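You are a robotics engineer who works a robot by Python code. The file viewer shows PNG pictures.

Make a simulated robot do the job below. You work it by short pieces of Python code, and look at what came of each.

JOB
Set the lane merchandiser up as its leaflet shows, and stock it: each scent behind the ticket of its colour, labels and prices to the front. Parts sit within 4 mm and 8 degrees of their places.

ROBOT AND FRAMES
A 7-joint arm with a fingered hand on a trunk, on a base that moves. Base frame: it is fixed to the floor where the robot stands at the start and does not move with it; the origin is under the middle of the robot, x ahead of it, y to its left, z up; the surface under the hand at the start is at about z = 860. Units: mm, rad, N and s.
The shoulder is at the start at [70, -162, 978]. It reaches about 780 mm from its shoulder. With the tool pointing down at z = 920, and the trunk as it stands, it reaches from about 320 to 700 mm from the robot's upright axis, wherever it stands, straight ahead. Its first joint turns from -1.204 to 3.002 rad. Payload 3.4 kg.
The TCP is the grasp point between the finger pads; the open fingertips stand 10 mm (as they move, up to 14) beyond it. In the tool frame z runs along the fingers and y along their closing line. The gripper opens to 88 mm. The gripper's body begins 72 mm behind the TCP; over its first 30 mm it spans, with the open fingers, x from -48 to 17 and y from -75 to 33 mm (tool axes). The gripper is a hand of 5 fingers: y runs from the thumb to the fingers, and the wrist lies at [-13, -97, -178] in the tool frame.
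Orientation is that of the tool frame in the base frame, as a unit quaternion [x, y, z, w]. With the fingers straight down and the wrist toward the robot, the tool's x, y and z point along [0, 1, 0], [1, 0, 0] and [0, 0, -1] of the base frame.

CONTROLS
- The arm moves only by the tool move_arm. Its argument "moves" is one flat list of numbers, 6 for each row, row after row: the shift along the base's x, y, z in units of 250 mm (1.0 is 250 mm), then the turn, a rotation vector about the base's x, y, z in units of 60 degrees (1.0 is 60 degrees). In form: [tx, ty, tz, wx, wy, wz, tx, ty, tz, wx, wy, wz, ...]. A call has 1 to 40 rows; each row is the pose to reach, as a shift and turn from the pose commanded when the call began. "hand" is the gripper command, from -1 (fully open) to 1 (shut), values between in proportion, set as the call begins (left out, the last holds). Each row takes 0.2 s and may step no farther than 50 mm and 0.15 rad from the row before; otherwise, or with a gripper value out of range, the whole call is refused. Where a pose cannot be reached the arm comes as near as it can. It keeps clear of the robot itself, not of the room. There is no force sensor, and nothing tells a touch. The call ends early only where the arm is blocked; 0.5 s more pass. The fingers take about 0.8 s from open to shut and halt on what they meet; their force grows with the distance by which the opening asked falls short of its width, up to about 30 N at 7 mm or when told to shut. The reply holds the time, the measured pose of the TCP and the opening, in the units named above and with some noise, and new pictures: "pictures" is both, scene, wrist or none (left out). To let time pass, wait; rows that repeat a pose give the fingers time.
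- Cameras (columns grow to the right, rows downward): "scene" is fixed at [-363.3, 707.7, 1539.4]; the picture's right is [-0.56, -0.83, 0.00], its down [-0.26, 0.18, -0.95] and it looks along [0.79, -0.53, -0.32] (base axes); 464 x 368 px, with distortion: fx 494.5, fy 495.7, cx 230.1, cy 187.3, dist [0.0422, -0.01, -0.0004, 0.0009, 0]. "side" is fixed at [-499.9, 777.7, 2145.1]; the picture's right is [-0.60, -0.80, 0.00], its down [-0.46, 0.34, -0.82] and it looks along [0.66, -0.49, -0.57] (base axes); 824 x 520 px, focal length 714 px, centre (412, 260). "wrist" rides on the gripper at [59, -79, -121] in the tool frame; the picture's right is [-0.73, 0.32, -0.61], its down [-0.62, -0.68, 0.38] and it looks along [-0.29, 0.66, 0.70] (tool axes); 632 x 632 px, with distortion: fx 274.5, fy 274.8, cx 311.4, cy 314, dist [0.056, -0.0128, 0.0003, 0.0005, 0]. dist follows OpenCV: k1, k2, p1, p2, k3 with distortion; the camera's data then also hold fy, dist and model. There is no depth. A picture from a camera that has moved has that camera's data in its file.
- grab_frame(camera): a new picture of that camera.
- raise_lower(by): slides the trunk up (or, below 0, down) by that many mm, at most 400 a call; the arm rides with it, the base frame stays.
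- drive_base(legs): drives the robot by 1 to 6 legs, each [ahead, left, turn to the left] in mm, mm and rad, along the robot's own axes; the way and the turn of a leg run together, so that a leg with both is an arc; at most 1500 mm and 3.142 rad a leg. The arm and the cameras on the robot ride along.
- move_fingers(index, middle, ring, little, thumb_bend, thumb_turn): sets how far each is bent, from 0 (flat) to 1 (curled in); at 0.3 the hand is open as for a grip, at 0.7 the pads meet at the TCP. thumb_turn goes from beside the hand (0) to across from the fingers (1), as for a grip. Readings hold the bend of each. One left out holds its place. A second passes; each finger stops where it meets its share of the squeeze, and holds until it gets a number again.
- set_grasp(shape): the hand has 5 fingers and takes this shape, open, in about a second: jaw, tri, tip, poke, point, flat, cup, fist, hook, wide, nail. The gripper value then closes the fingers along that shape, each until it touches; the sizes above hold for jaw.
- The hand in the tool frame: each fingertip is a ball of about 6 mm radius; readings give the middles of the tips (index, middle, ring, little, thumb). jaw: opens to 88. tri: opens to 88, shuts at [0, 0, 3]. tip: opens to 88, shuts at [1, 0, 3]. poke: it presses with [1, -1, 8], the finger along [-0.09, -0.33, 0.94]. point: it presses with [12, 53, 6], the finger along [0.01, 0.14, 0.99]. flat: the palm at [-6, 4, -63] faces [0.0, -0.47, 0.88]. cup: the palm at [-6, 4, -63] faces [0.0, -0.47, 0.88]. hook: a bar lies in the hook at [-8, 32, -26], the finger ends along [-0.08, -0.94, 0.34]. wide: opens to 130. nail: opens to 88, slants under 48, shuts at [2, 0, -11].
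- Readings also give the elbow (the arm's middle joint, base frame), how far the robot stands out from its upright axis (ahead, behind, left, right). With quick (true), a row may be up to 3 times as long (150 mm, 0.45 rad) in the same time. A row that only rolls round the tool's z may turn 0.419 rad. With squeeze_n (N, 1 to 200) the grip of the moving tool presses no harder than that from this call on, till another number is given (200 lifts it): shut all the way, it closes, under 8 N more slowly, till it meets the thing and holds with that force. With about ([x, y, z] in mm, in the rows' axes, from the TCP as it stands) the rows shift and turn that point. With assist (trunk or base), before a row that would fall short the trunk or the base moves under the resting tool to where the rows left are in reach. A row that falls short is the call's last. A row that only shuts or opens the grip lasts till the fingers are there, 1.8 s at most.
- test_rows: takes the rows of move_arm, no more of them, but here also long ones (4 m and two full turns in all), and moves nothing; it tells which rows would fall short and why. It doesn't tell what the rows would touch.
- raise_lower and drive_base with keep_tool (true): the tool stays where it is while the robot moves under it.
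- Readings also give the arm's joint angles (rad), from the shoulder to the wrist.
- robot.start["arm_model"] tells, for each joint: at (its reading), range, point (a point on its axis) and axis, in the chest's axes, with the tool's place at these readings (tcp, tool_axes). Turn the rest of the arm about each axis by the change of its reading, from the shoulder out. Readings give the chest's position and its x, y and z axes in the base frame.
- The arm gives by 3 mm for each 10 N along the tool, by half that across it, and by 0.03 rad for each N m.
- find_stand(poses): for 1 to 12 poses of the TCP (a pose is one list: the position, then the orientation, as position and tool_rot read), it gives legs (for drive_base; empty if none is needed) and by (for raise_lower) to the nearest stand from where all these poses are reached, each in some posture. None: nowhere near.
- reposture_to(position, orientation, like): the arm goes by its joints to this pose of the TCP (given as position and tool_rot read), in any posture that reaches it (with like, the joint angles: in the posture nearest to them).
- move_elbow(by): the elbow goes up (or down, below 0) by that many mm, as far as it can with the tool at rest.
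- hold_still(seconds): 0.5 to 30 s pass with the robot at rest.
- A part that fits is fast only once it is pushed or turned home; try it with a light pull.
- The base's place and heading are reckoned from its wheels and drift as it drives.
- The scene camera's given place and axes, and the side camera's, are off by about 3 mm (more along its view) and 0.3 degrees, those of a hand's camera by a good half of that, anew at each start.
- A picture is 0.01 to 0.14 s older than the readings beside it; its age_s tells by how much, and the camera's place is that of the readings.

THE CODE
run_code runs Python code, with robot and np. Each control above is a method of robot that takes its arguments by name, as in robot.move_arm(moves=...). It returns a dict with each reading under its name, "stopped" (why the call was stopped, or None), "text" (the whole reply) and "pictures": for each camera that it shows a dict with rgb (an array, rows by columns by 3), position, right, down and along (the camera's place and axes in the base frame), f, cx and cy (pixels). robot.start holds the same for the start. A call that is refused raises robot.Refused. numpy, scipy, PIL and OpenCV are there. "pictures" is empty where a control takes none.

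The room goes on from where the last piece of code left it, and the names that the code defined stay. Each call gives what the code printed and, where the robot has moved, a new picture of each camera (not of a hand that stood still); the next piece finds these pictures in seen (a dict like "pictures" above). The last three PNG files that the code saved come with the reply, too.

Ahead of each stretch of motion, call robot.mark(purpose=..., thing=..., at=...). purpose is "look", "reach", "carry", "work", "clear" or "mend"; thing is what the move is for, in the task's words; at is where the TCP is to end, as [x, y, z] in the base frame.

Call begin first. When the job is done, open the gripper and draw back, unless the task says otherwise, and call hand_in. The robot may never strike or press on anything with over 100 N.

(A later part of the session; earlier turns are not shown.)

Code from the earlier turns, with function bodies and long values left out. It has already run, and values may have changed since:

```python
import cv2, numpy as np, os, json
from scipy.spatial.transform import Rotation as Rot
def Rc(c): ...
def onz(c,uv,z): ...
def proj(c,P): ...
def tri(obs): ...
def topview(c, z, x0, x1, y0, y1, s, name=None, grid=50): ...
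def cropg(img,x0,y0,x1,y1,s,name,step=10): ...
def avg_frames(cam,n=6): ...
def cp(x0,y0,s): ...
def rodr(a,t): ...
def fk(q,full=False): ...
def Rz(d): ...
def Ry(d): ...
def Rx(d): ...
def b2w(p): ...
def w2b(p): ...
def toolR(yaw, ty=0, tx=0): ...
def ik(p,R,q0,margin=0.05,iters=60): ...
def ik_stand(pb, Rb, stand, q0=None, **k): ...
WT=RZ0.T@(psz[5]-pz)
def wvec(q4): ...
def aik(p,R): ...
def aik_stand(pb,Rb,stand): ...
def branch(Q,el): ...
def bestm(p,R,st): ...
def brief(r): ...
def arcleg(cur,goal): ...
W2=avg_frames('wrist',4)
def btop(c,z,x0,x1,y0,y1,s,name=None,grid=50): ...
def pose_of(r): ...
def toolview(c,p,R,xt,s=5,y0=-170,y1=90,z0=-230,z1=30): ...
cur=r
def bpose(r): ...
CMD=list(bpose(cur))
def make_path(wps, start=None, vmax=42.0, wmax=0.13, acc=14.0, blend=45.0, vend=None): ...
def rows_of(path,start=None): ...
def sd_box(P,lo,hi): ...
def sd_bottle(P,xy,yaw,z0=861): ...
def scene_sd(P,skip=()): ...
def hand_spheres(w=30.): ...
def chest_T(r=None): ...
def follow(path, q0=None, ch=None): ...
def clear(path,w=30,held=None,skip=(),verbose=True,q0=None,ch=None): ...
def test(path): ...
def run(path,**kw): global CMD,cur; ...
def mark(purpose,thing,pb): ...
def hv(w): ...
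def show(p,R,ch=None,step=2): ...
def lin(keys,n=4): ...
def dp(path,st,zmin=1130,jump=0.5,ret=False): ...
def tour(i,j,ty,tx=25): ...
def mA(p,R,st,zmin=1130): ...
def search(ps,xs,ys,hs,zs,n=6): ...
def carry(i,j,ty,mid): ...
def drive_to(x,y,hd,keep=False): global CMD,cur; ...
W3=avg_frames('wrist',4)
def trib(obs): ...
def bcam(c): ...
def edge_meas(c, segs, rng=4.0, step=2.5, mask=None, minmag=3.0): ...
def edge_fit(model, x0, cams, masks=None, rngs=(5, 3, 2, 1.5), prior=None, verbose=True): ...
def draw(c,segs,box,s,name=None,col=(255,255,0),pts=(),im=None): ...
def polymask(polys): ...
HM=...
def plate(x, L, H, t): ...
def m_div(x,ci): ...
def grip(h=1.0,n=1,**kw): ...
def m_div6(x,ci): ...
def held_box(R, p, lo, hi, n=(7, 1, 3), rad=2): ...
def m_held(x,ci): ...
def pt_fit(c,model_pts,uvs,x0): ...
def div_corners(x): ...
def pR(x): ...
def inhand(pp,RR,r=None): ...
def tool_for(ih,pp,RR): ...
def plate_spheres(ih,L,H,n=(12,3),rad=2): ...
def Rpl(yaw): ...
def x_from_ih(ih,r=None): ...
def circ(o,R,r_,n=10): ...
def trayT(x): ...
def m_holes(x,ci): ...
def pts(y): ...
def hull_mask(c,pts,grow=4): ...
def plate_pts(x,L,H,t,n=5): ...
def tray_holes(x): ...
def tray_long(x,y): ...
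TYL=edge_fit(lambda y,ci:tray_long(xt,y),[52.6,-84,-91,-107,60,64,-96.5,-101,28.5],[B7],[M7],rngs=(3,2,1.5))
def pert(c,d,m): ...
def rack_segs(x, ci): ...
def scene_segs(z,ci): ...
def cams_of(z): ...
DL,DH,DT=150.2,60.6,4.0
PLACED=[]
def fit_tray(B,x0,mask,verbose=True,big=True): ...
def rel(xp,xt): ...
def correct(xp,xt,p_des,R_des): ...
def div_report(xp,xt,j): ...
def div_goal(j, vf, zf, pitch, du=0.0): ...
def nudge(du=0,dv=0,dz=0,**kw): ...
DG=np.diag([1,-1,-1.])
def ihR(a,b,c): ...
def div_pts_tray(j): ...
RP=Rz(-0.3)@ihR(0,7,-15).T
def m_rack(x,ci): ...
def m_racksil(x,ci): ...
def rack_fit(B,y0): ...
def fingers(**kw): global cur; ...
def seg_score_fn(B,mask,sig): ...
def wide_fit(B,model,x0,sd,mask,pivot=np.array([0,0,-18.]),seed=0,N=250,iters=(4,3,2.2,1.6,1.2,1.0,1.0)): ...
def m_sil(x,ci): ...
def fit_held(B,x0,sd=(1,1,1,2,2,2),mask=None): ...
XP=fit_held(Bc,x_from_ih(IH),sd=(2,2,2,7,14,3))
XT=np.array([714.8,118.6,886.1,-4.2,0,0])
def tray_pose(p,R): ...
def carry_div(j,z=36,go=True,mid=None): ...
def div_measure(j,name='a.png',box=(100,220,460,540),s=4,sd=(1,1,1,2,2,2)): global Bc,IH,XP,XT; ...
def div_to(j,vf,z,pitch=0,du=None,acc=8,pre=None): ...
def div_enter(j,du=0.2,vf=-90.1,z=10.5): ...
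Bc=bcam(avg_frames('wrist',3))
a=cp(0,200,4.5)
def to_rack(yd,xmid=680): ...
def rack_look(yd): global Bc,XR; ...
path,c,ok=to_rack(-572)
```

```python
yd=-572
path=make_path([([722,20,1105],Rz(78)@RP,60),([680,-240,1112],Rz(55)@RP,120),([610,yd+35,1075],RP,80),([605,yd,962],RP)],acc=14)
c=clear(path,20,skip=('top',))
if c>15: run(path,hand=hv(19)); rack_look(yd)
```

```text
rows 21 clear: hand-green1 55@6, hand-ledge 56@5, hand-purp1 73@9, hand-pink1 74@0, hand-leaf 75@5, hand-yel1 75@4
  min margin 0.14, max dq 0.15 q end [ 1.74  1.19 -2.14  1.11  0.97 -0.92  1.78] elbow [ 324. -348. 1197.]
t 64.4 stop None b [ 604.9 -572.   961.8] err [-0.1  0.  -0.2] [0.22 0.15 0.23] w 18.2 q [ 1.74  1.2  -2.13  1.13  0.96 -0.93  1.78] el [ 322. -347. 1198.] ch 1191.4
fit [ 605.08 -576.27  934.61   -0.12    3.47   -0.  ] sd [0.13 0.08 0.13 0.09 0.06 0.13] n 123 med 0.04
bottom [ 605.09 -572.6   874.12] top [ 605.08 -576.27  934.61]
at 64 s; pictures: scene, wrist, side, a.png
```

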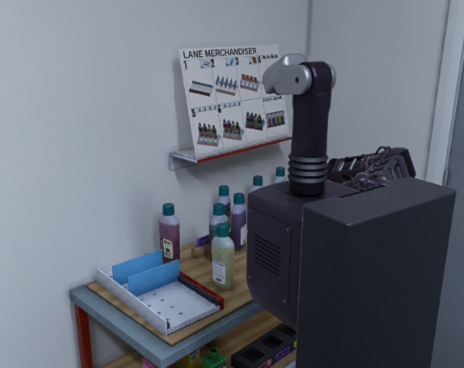

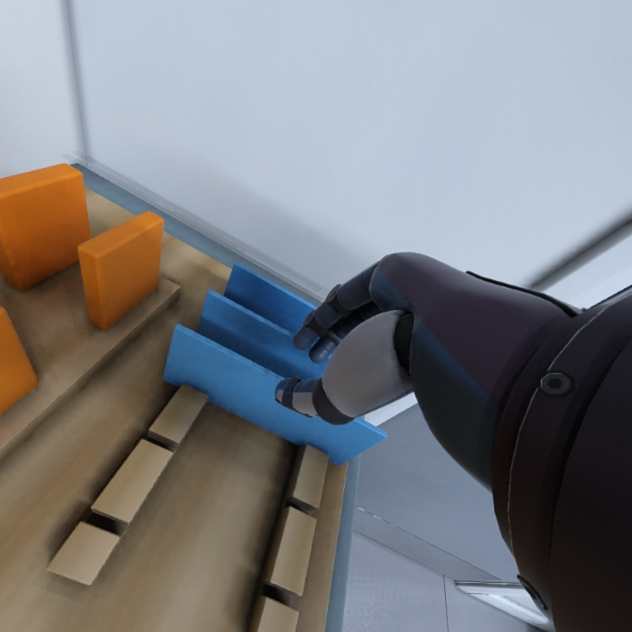

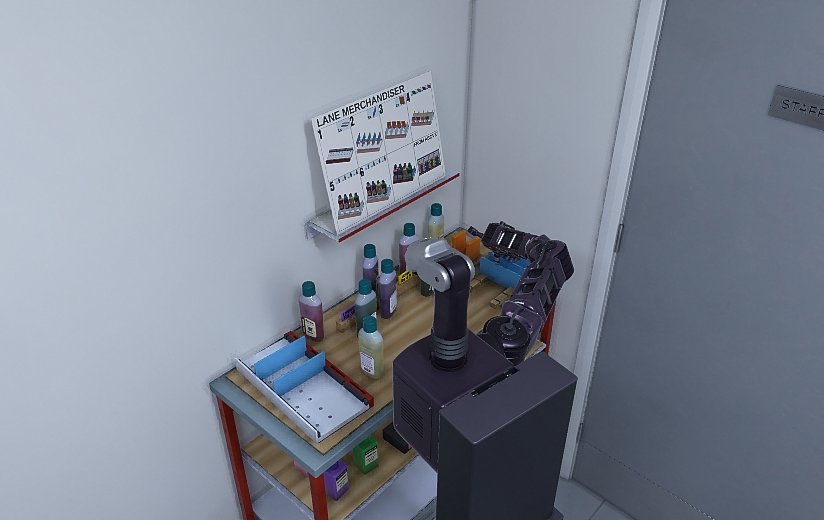

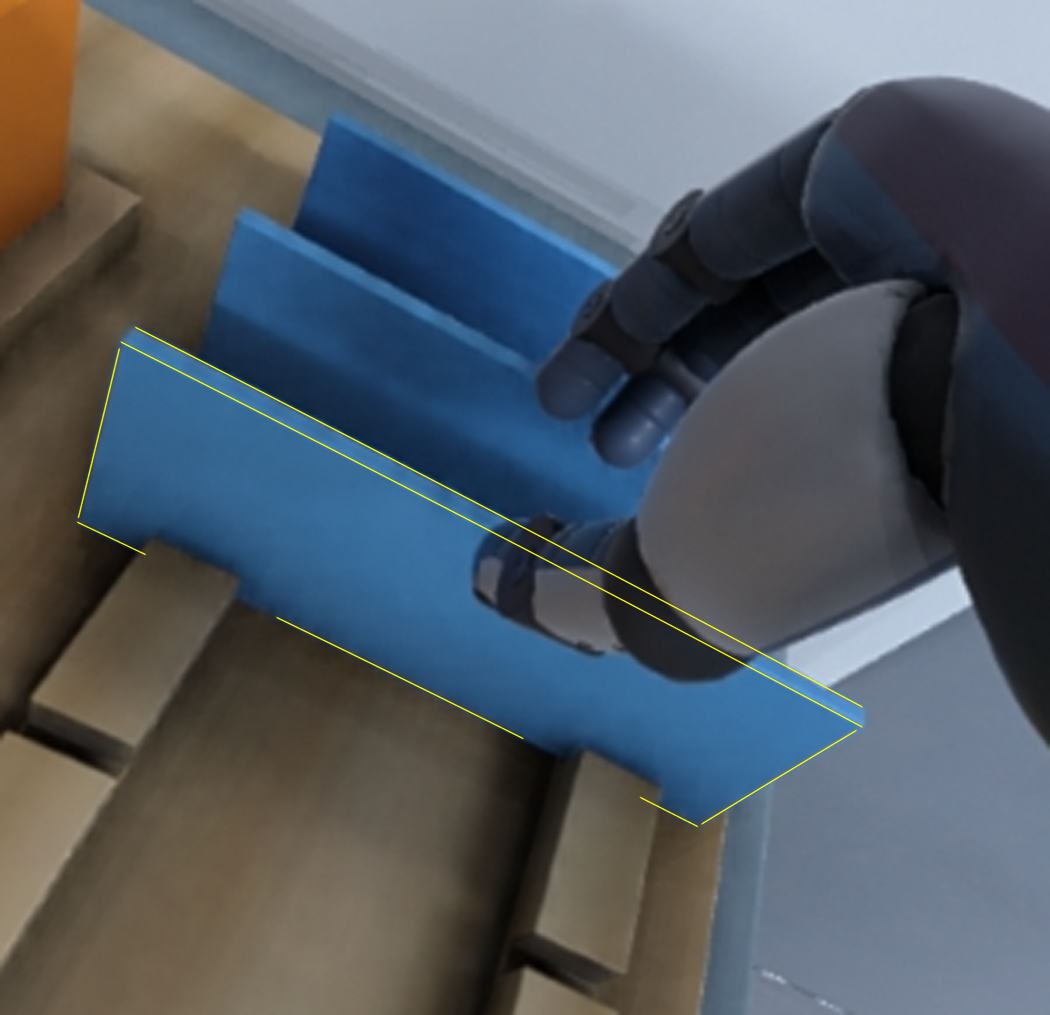

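```python
run(make_path([([605.3,-575.5,940],RP,8),([605.3,-573.5,918],RP)],acc=9))
fingers(index=0.69,middle=0.69,ring=0.665,little=0.665,thumb_bend=0.77)
mark('carry','third divider',[869,92,925])
IH=inhand(np.array([605.1,-573,934.5]),Rz(-0.1))
run(make_path([([605.3,-573,985],RP)],acc=12)); print(cur['fingertips'])
def held_look(sd=(2,2,2,7,12,3)):
    global Bc,XP,IH
    Bc=bcam(avg_frames('wrist',3)); XP=fit_held(Bc,x_from_ih(IH),sd=sd)
    IH=inhand(*pR(XP)); print('ih',IH[0],Rot.from_matrix(IH[1]@DG).as_euler('ZXY',degrees=True))
    draw(Bc,m_held(XP,0),(120,220,460,520),3.5,'a.png')
held_look()
```

```text
t 66.6 stop None b [ 604.2 -573.4  919.3] err [-1.1  0.1  1.3] [0.22 0.15 0.23] w 18.2 q [ 1.61  1.16 -2.13  1.05  0.95 -0.84  1.86] el [ 333. -344. 1180.] ch 1191.4
t 67.9 b [ 607.  -570.3  919.8] w 0.0 [[5.0, 9.7, 5.1], [-11.9, 10.2, 4.4], [-23.2, 12.3, 0.7], [-36.1, 12.4, -10.2], [0.9, 0.9, -0.1]] [0.63, 0.65, 0.65, 0.65, 0.74, 1.0]
t 69.4 stop None b [ 605.1 -573.   985.2] err [-0.2 -0.   0.2] [0.1  0.16 0.21] w 0.0 q [ 1.76  1.22 -2.05  1.14  0.96 -1.    1.72] el [ 315. -351. 1202.] ch 1190.8
[[4.8, 8.0, 4.6], [-7.6, 7.5, 2.6], [-22.4, 12.0, -0.3], [-36.1, 12.4, -10.2], [2.5, -2.7, 2.8]]
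fit [ 606.54 -579.57  999.46   -6.06    5.68    4.33] sd [0.2  0.13 0.1  0.14 0.09 0.19] n 136 med 0.11
ih [  5.05   8.12 -12.53] [  7.3   10.81 -20.  ]
at 69 s; pictures: scene, wrist, side, a.png
```

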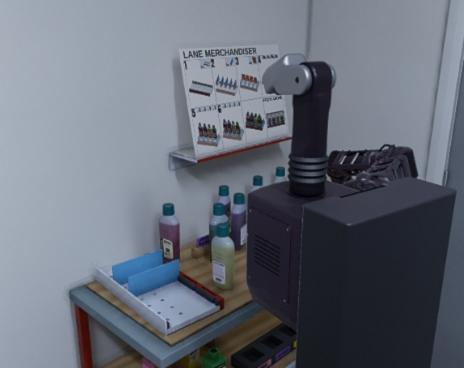

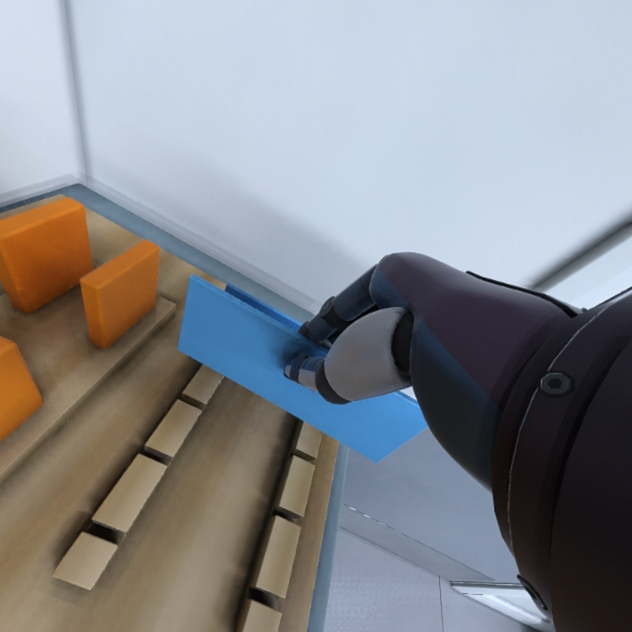

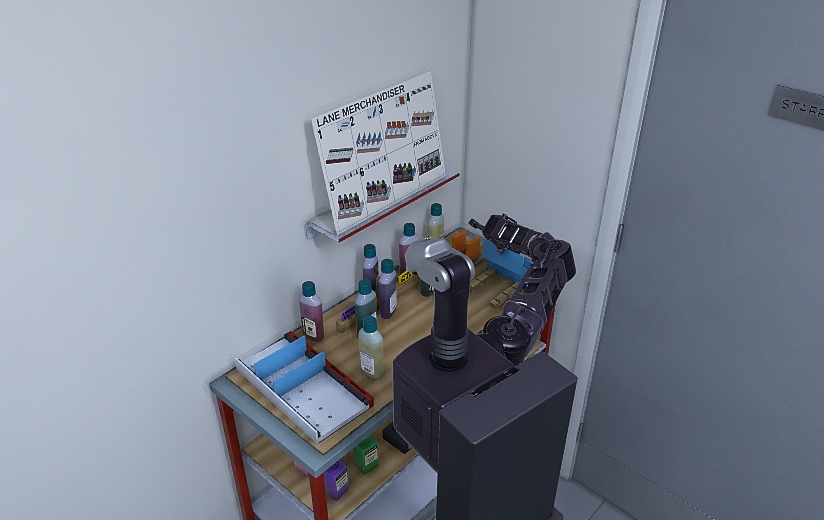

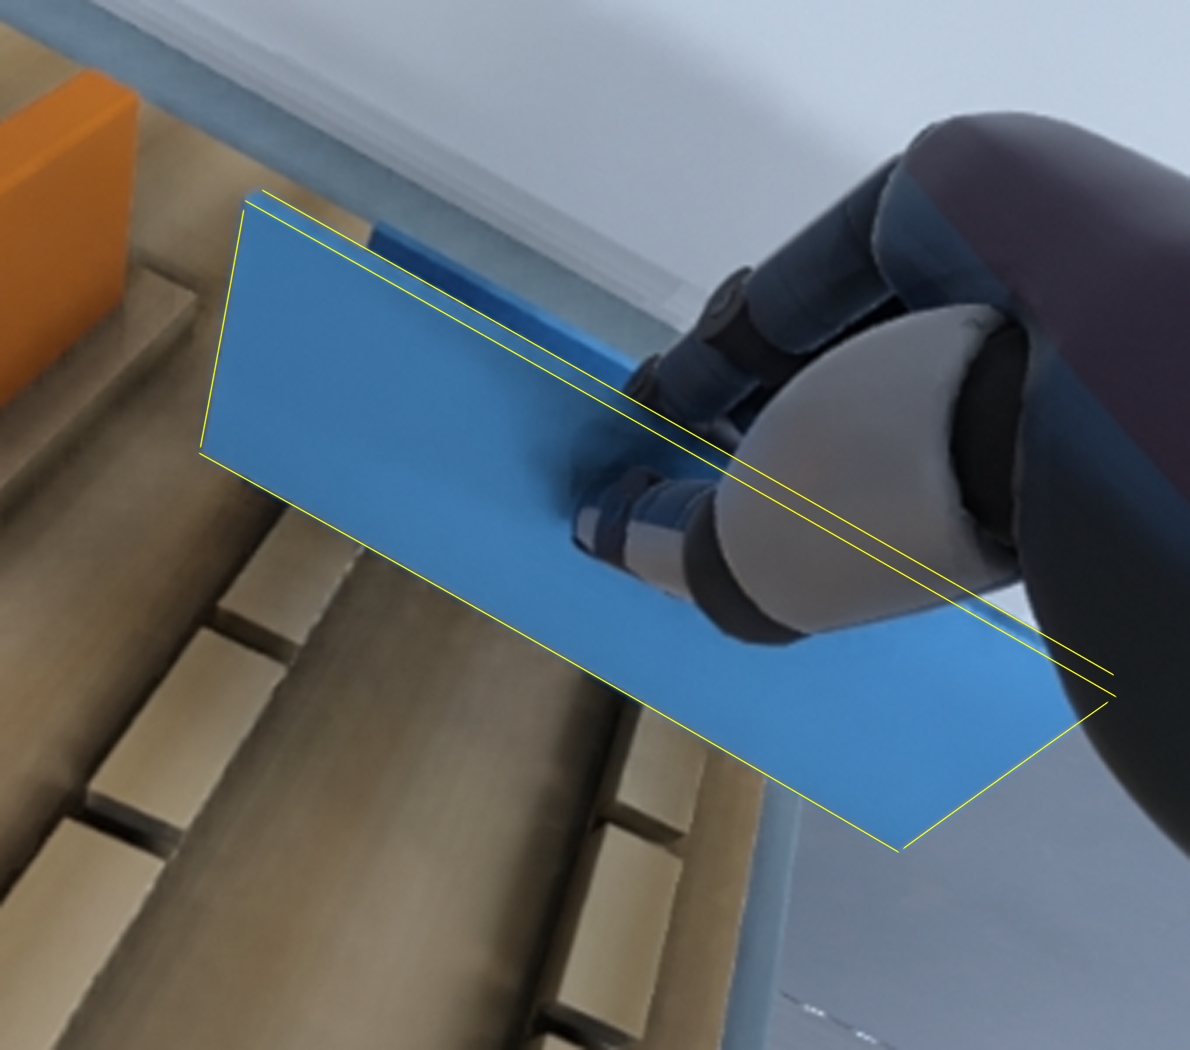

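```python
mid=[([606,-550,1100],0,60),([680,-240,1135],58,120),([745,80,1125],86,70),([860,92,1040],86,50)]
carry_div(4,go=False,mid=mid)
```

```text
rows 26 clear: held-green2 26@6, hand-wall 27@25, held-wall 38@25, hand-pink1 39@25, held-purp1 39@9, held-green1 39@12
  min margin 0.19, max dq 0.19 q end [ 1.5   0.21 -1.77  1.19  0.88 -0.61  1.32] elbow [ 536. -142. 1163.]
  test: every row is in reach
rows 1 clear: arm-yel1 15@0, hand-wall 23@0, hand-pink1 34@0, hand-yel1 74@0, arm-green1 86@0, arm-pink1 87@0
  min margin 0.59, max dq 0.07 q end [ 1.43  0.19 -1.78  1.13  0.81 -0.56  1.35] elbow [ 535. -135. 1141.]
at 69 s; pictures: scene, wrist, side
```

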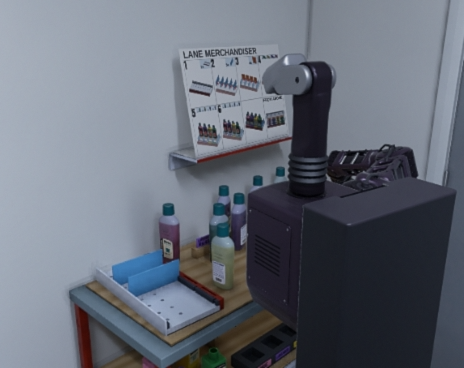

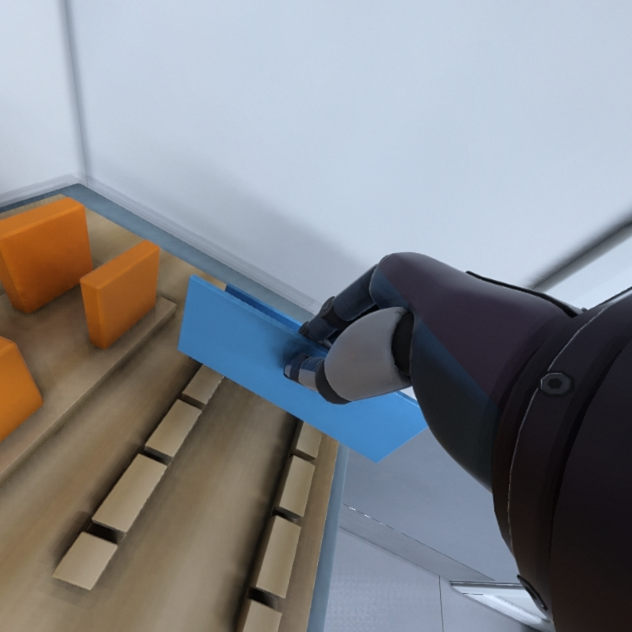

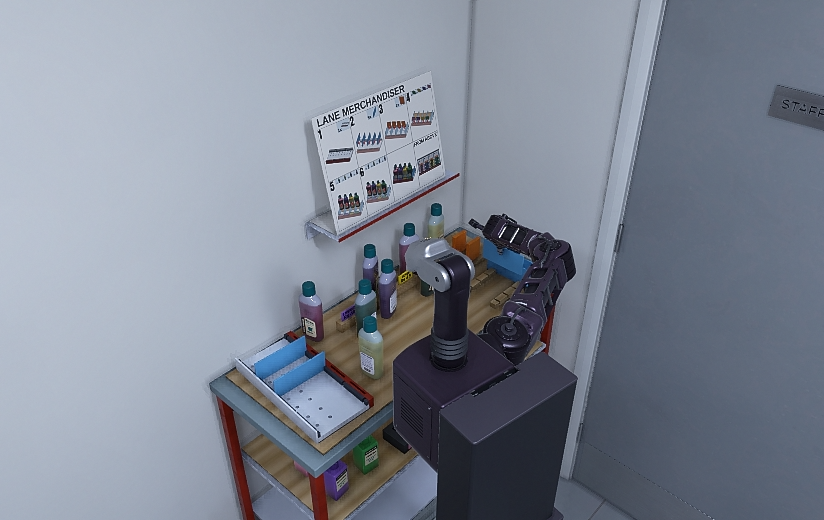

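```python
def arm_clear(dz=0):
    p,R=bpose(cur); wr=p+R@WT+[0,0,dz]; el=w2b(cur['elbow'])+[0,0,dz*0.6]; A=np.array([wr+(el-wr)*t for t in np.linspace(0,1,15)])
    d={k:(v-42).min() for k,v in scene_sd(A).items()}; print('  arm clear',sorted([(round(v),k) for k,v in d.items()])[:3])
if carry_div(4,mid=mid): div_measure(4,sd=(2,2,2,4,5,3),box=(0,180,460,600),s=3); arm_clear(-38)
```

```text
rows 26 clear: held-green2 26@6, hand-wall 27@25, held-wall 38@25, hand-pink1 39@25, held-purp1 39@9, held-green1 39@12
  min margin 0.19, max dq 0.19 q end [ 1.5   0.21 -1.77  1.19  0.88 -0.61  1.32] elbow [ 536. -142. 1163.]
  test: every row is in reach
rows 1 clear: arm-yel1 15@0, hand-wall 23@0, hand-pink1 34@0, hand-yel1 74@0, arm-green1 86@0, arm-pink1 87@0
  min margin 0.59, max dq 0.07 q end [ 1.43  0.19 -1.78  1.13  0.81 -0.56  1.35] elbow [ 535. -135. 1141.]
t 75.0 stop None b [862.8  90.2 967.8] err [-1.9  0.9 -0.1] [-0.24  0.1   0.04] w 0.0 q [ 1.59  0.19 -1.92  1.2   0.92 -0.55  1.43] el [ 538. -138. 1182.] ch 1187.3
fit [869.21  88.34 983.4   84.09   0.64   0.85] sd [0.08 0.14 0.06 0.09 0.07 0.11] n 137 med 0.06
fit [715.66 116.97 887.09  -4.17   0.13   0.34] sd [0.03 0.06 0.25 0.03 0.08 0.11] n 424 med 0.12
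rear bottom du 1.08 v 56.87 z 35.40 | front bottom du -3.47 v -93.24 z 37.95 | dv -2.68 top du -0.85 angles [-1.74  0.3   0.97]
  ih [  2.8   9.7 -13.7] [  9.17  10.74 -20.94] [[4.8, 8.0, 4.6], [-7.6, 7.5, 2.6], [-22.4, 12.0, -0.3], [-36.1, 12.4, -10.2], [2.5, -2.7, 2.8]]
  arm clear [(22, 'yel1'), (69, 'pink1'), (87, 'green1')]
at 75 s; pictures: scene, wrist, side, a.png
```

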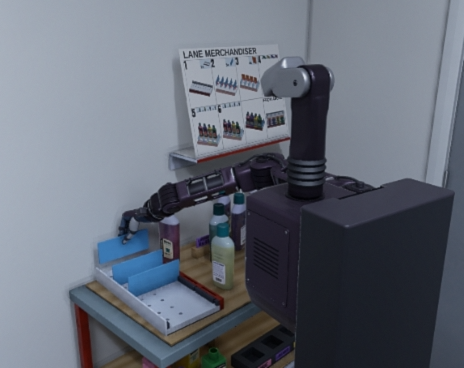

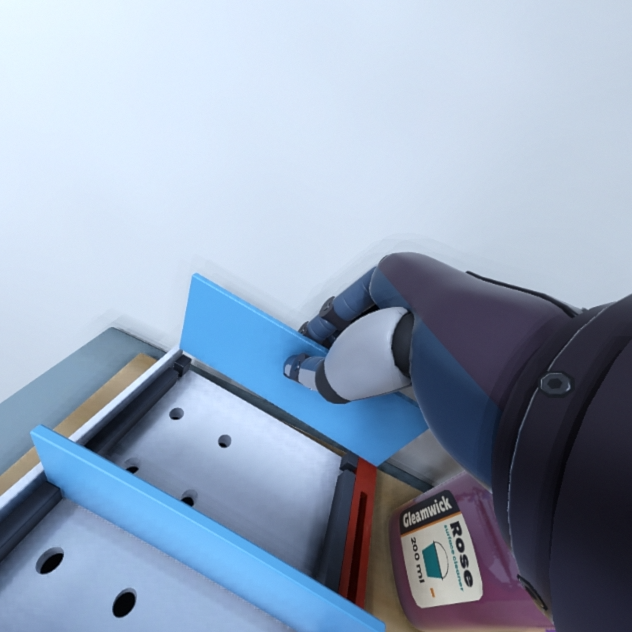

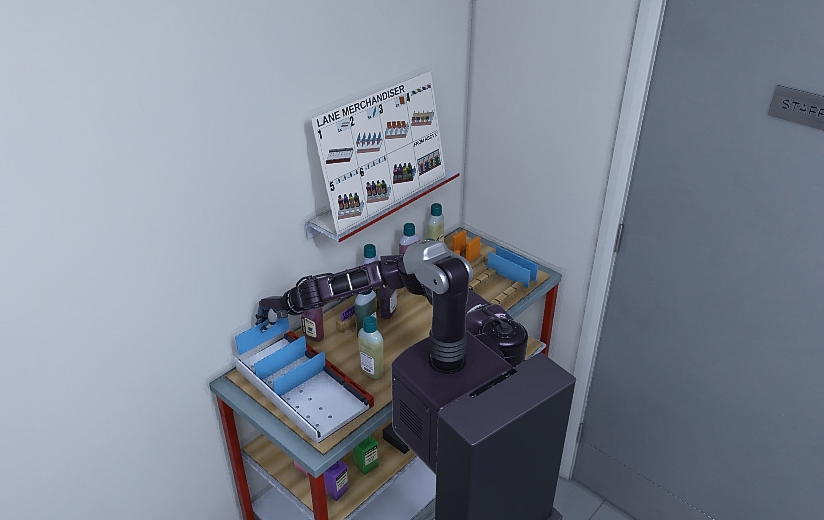

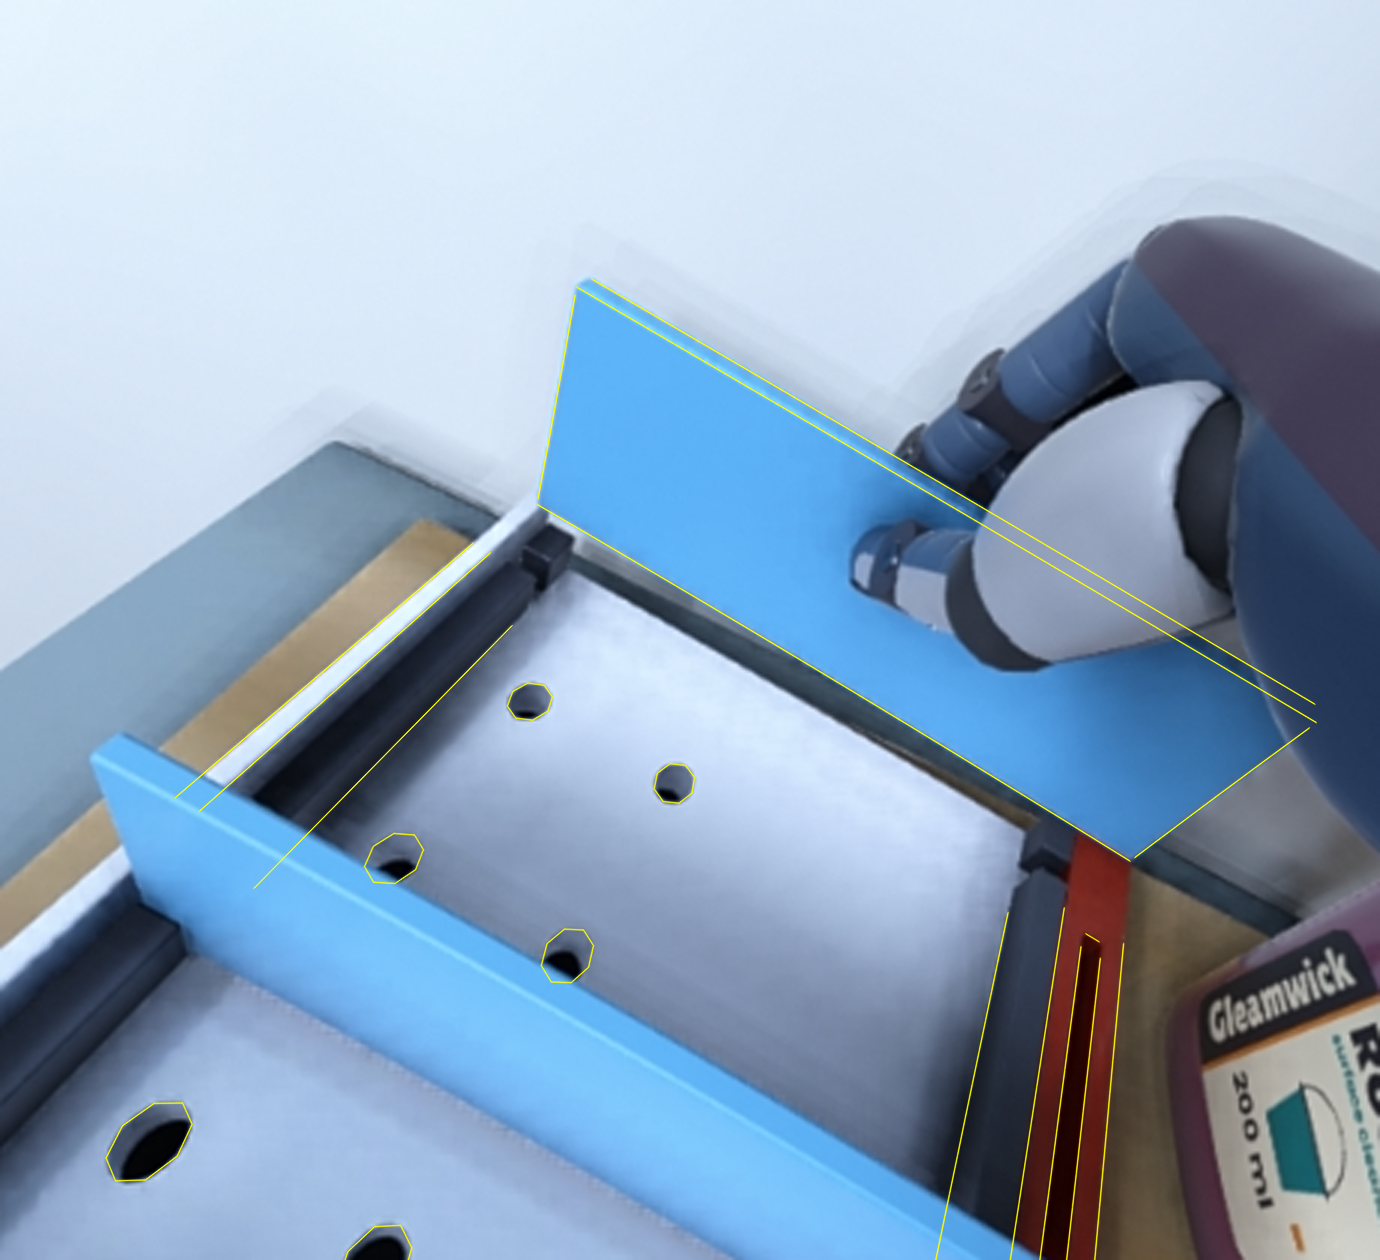

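```python
div_to(4,-92.1,17.5,pre=29); div_measure(4,s=3); arm_clear(-19)
```

```text
t 76.1 stop None b [866.   91.1 951. ] err [0.2 1.5 2.3] [0.01 0.14 0.15] w 0.0 q [ 1.54  0.19 -1.92  1.16  0.92 -0.48  1.4 ] el [ 536. -135. 1168.] ch 1187.3
fit [871.38  90.21 965.94  85.9    0.22  -0.42] sd [0.07 0.12 0.06 0.09 0.06 0.1 ] n 136 med 0.04
fit [716.62 118.41 887.01  -4.17   0.14   0.1 ] sd [0.03 0.06 0.21 0.03 0.08 0.09] n 434 med 0.13
rear bottom du 0.54 v 58.71 z 19.01 | front bottom du 0.72 v -91.49 z 18.27 | dv -0.89 top du 0.76 angles [ 0.07  0.12 -0.28]
  ih [  3.7   8.5 -12.9] [  9.14  10.55 -20.89] [[4.8, 8.0, 4.6], [-7.6, 7.5, 2.6], [-22.4, 12.0, -0.3], [-36.1, 12.4, -10.2], [2.5, -2.7, 2.8]]
  arm clear [(21, 'yel1'), (62, 'pink1'), (83, 'green1')]
at 76 s; pictures: scene, wrist, side, a.png
```

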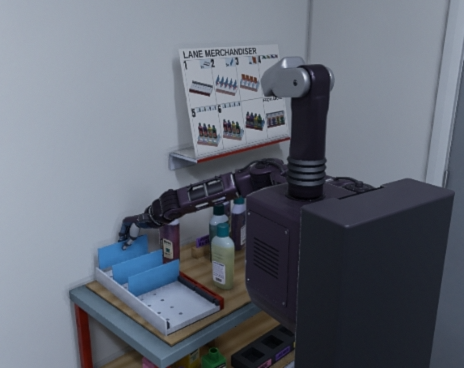

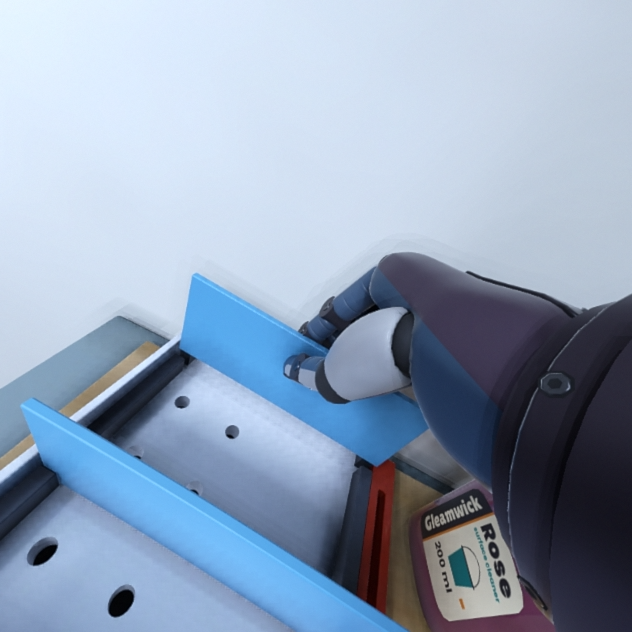

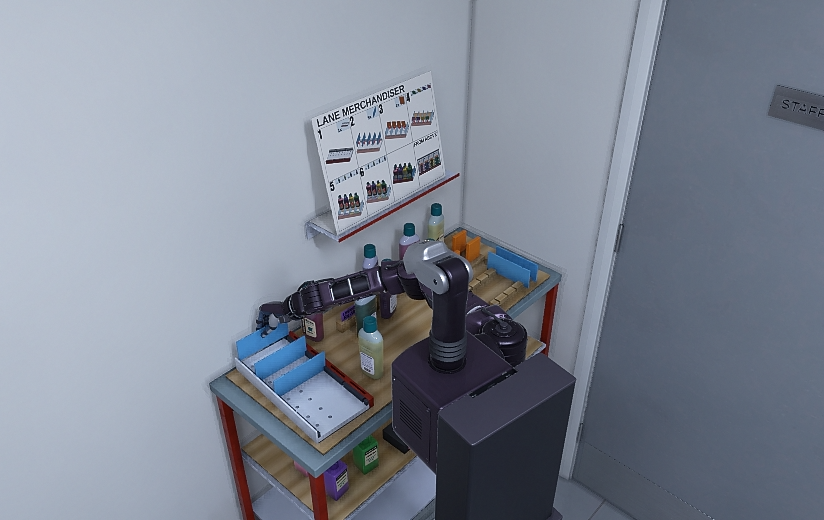

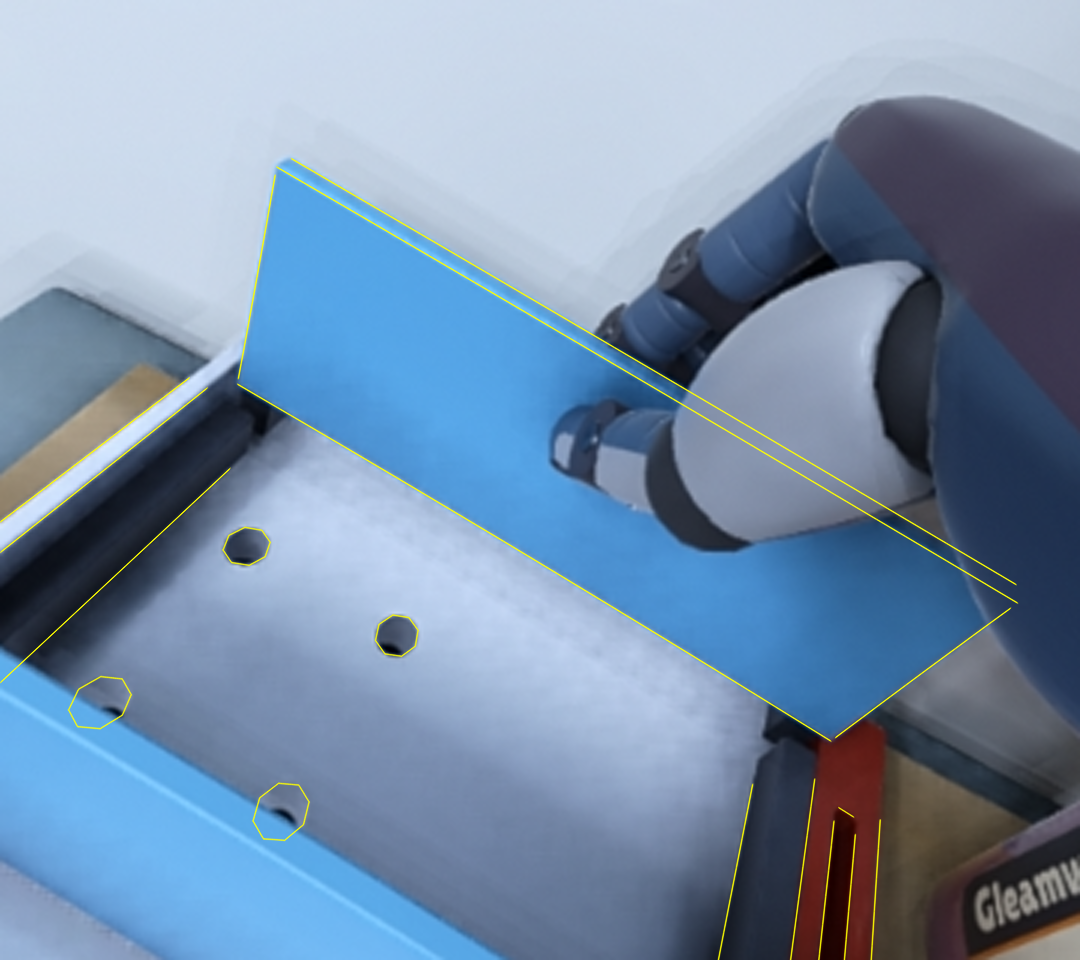

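```python
div_enter(4,du=0.35); div_measure(4,s=3)
```

```text
t 77.5 stop None b [865.9  92.3 942.7] err [0.3 1.1 2.1] [0.04 0.02 0.14] w 0.0 q [ 1.52  0.18 -1.91  1.15  0.88 -0.48  1.41] el [ 538. -137. 1164.] ch 1187.3
fit [871.26  92.4  957.2   85.86  -0.02   0.03] sd [0.07 0.13 0.06 0.09 0.07 0.1 ] n 133 med 0.04
fit [716.64 118.76 886.37  -4.1    0.01   0.12] sd [0.03 0.06 0.21 0.03 0.07 0.09] n 427 med 0.13
rear bottom du 0.66 v 59.83 z 10.51 | front bottom du 0.55 v -90.37 z 10.62 | dv 0.23 top du 0.46 angles [-0.04 -0.14  0.04]
  ih [  4.3   8.5 -12.2] [  9.11  10.56 -21.1 ] [[4.8, 8.0, 4.6], [-7.6, 7.5, 2.6], [-22.4, 12.0, -0.3], [-36.1, 12.4, -10.2], [2.5, -2.7, 2.8]]
at 78 s; pictures: scene, wrist, side, a.png
```

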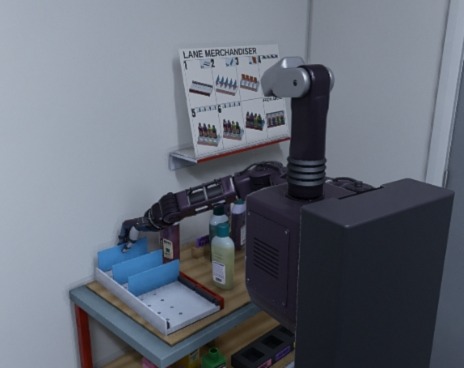

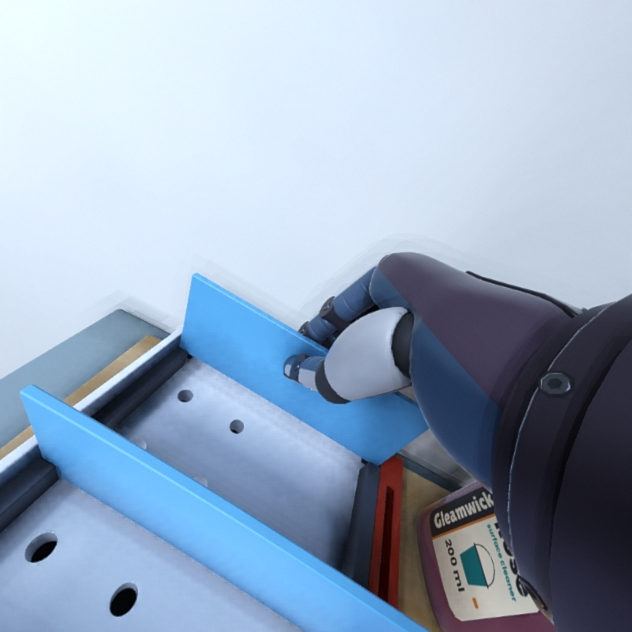

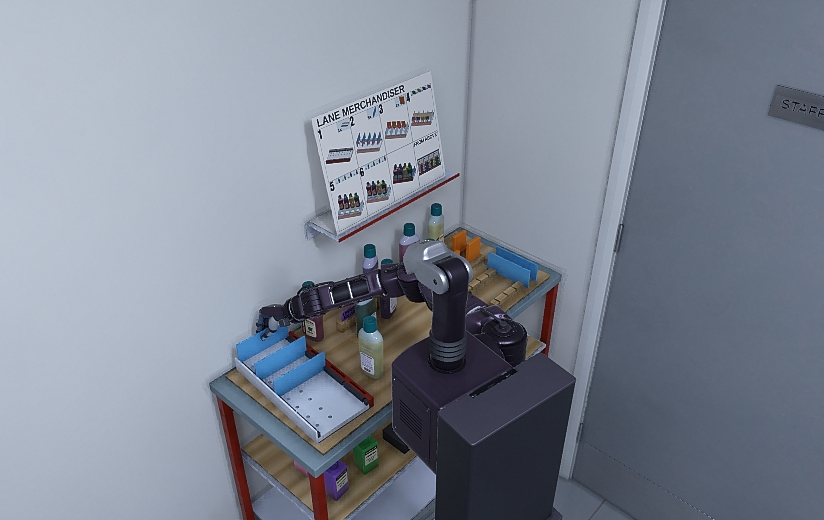

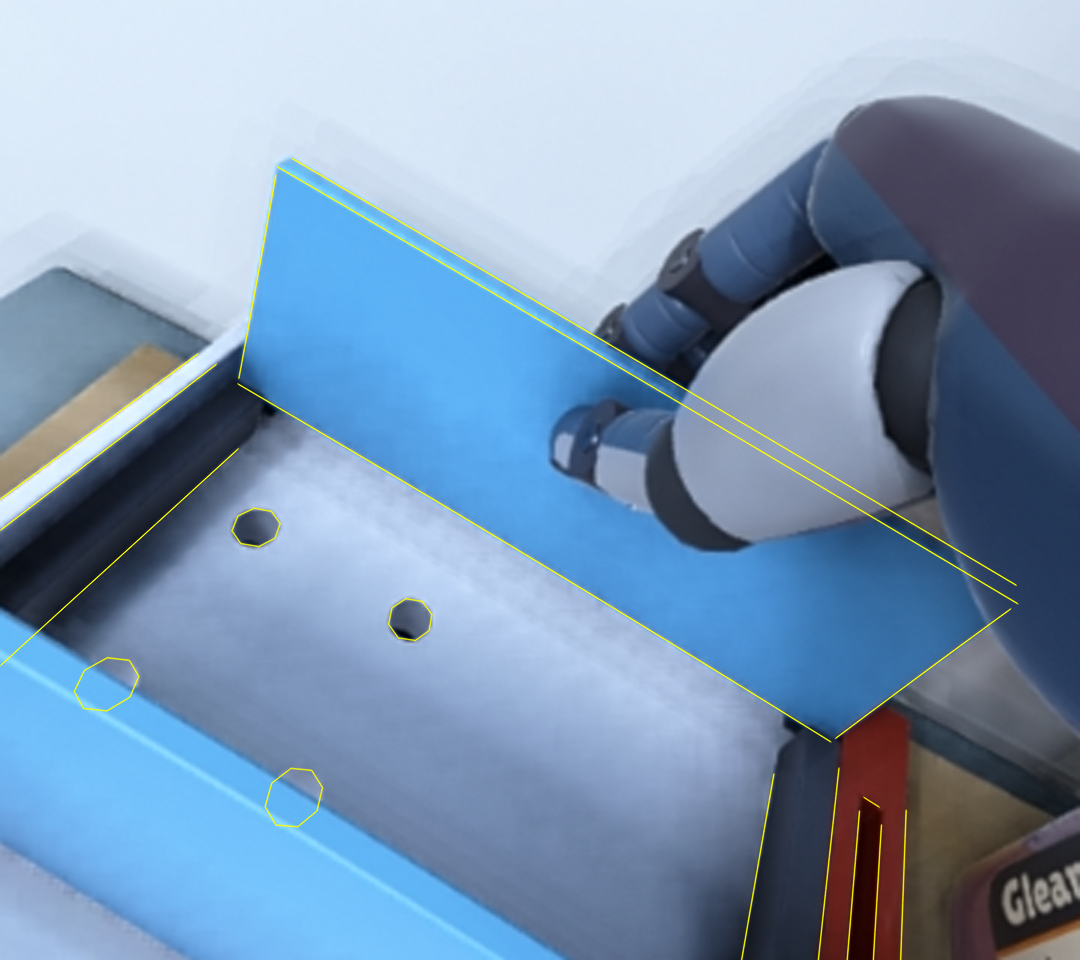

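```python
mark('work','third divider',CMD[0]-[0,0,12])
div_to(4,-90.4,-1.5,du=0.4,acc=5); div_measure(4,name=None)
mark('clear','third divider',CMD[0]+[0,0,60])
grip(hv(21)); PLACED.append(div_pts_tray(4))
ihg=(np.array([4.5,8,-13.]),ihR(8,10,-17))
ps=[([605,-652.5,918],RP),tool_for(ihg,*tray_pose(*div_goal(0,-90,0,0))),([605,-612.5,918],RP),tool_for(ihg,*tray_pose(*div_goal(1,-90,0,0))),([605,-612.5,1000],RP),tool_for(ihg,*tray_pose(*div_goal(0,-90,90,0)))]
res=search(ps,[60,90,120,150,180],[-75,-50,-25,0,25,50],[-15,-7,0,7,15],[1190],8)
```

```text
t 78.6 stop None b [865.1  90.9 931.5] err [-0.4 -0.3  3. ] [ 0.07 -0.2   0.1 ] w 0.0 q [ 1.49  0.18 -1.9   1.13  0.85 -0.47  1.42] el [ 538. -129. 1155.] ch 1187.3
fit [868.53  92.4  946.81  85.46  -0.15   0.05] sd [0.07 0.15 0.07 0.11 0.07 0.14] n 126 med 0.05
fit [714.33 118.79 886.69  -4.24   0.23   0.17] sd [0.03 0.06 0.22 0.03 0.07 0.1 ] n 401 med 0.16
rear bottom du 0.78 v 60.12 z -0.32 | front bottom du -0.02 v -90.08 z 0.42 | dv 0.52 top du 0.04 angles [-0.3  -0.33  0.28]
  ih [  6.2   6.9 -12.8] [  9.46  10.37 -21.27] [[4.8, 8.0, 4.6], [-7.6, 7.5, 2.6], [-22.4, 12.0, -0.3], [-36.1, 12.4, -10.2], [1.7, -1.6, 0.6]]
t 79.8 stop None b [865.9  90.9 929.4] err [ 0.4 -0.3  0.9] [-0.01 -0.11  0.11] w 21.5 q [ 1.49  0.18 -1.9   1.13  0.85 -0.47  1.42] el [ 537. -132. 1155.] ch 1187.3
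  tips [[4.7, 17.4, 3.5], [-8.6, 16.8, 2.9], [-23.0, 17.3, -0.2], [-36.7, 18.3, -9.9], [0.7, -16.8, 3.6]] [0.6, 0.6, 0.61, 0.6, 0.61, 1.0]
   (60, -25, 0, 1190) [0.34 0.31 0.4  0.45 0.28 0.39]
   (90, 0, -7, 1190) [0.27 0.29 0.45 0.41 0.34 0.34]
   (90, 0, 0, 1190) [0.42 0.26 0.44 0.41 0.29 0.36]
   (90, -25, 0, 1190) [0.47 0.27 0.36 0.41 0.25 0.34]
   (60, -25, 7, 1190) [0.45 0.28 0.41 0.43 0.25 0.35]
   (60, -50, -7, 1190) [0.39 0.25 0.36 0.29 0.28 0.28]
   (120, 25, -7, 1190) [0.34 0.25 0.47 0.41 0.35 0.35]
   (60, -50, 0, 1190) [0.46 0.3  0.35 0.41 0.24 0.34]
at 80 s; pictures: scene, wrist, side
```

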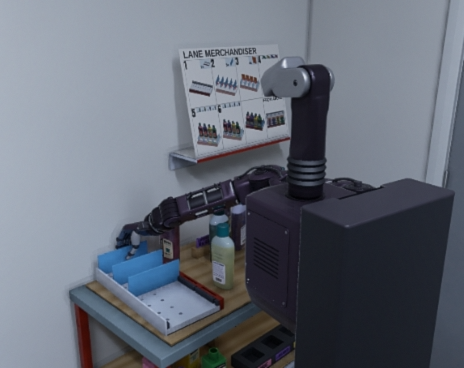

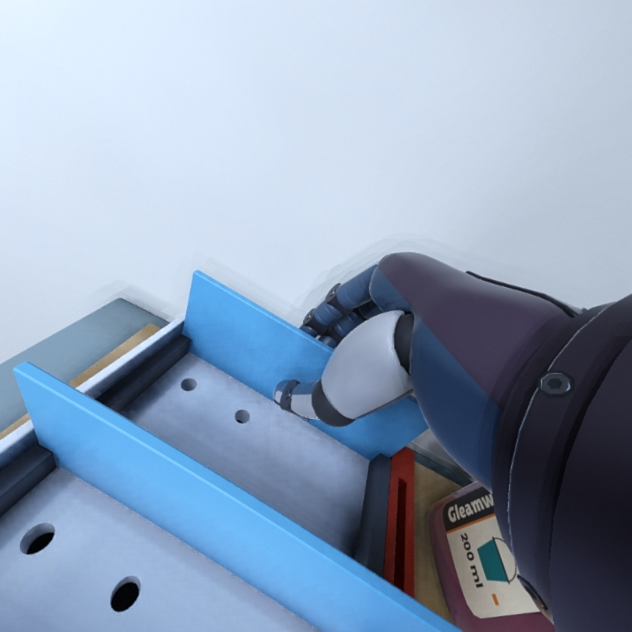

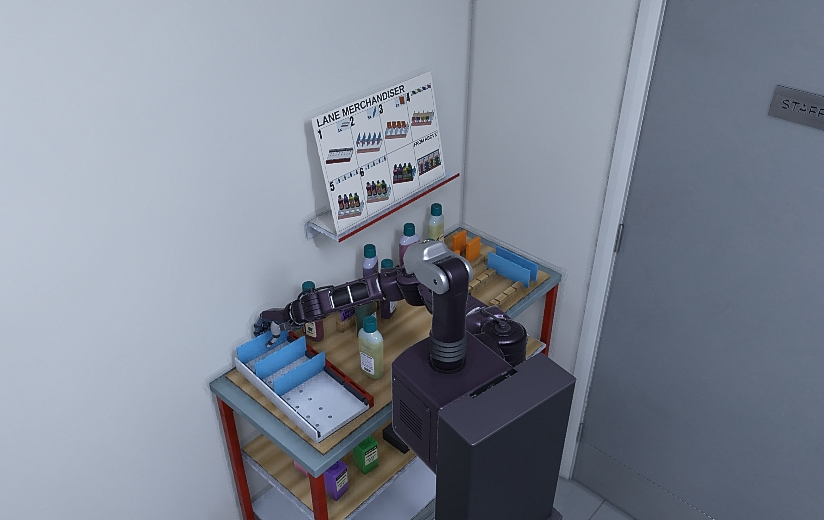

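```python
path=make_path([(CMD[0]+[1.5,0,60],CMD[1],35),([800,70,1112],Rz(80)@RP)],acc=14)
c=clear(path,21,skip=('top',)); run(path)
mark('reach','fourth divider',[605,-612,920])
drive_to(88,-8,-4)
yd=-612.5
path=make_path([([660,-240,1112],Rz(55)@RP,120),([610,yd+35,1070],RP,80),([605,yd,962],RP)],acc=14)
c=clear(path,20,skip=('top',)); ok=test(path)
Bc=bcam(avg_frames('wrist',2)); x_=fit_tray(Bc,XT,HM); draw(Bc,tray_holes(x_)+tray_long(x_,TYL),(0,200,400,600),3,'a.png')
```

```text
rows 8 clear: hand-wall 21@1, arm-yel1 22@0, hand-pink1 33@0, hand-yel1 74@0, arm-green1 84@0, arm-pink1 85@0
  min margin 0.36, max dq 0.14 q end [ 1.91  0.31 -1.78  1.54  1.18 -1.05  1.52] elbow [ 511. -168. 1282.]
t 81.9 stop None b [ 800.7   69.  1115.1] err [ 0.7 -1.   3.1] [0.05 0.25 0.16] w 21.5 q [ 1.95  0.3  -1.83  1.54  1.21 -1.01  1.53] el [ 508. -163. 1294.] ch 1188.7
t 84.0 stop None p [ 673.1  138.8 1113.9] b [ 687.2    6.6 1113.9] w 21.5 q [ 1.94  0.3  -1.83  1.54  1.21 -1.01  1.52] el_b [ 423. -257. 1294.] chest [  84.   10. 1190.]
  base [82.6 -2.3  0. ] -4.22
rows 20 clear: hand-yel1 63@2, hand-green1 67@4, hand-ledge 82@3, hand-green2 83@10, hand-purp1 85@7, hand-leaf 100@3
  min margin 0.15, max dq 0.12 q end [ 1.79  0.98 -2.33  1.02  1.1  -0.99  1.97] elbow [ 314. -429. 1211.]
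  test: every row is in reach
fit [712.76 116.59 885.38  -4.26   0.46   0.22] sd [0.05 0.03 0.1  0.01 0.13 0.06] n 747 med 0.11
at 84 s; pictures: scene, wrist, side, a.png
```

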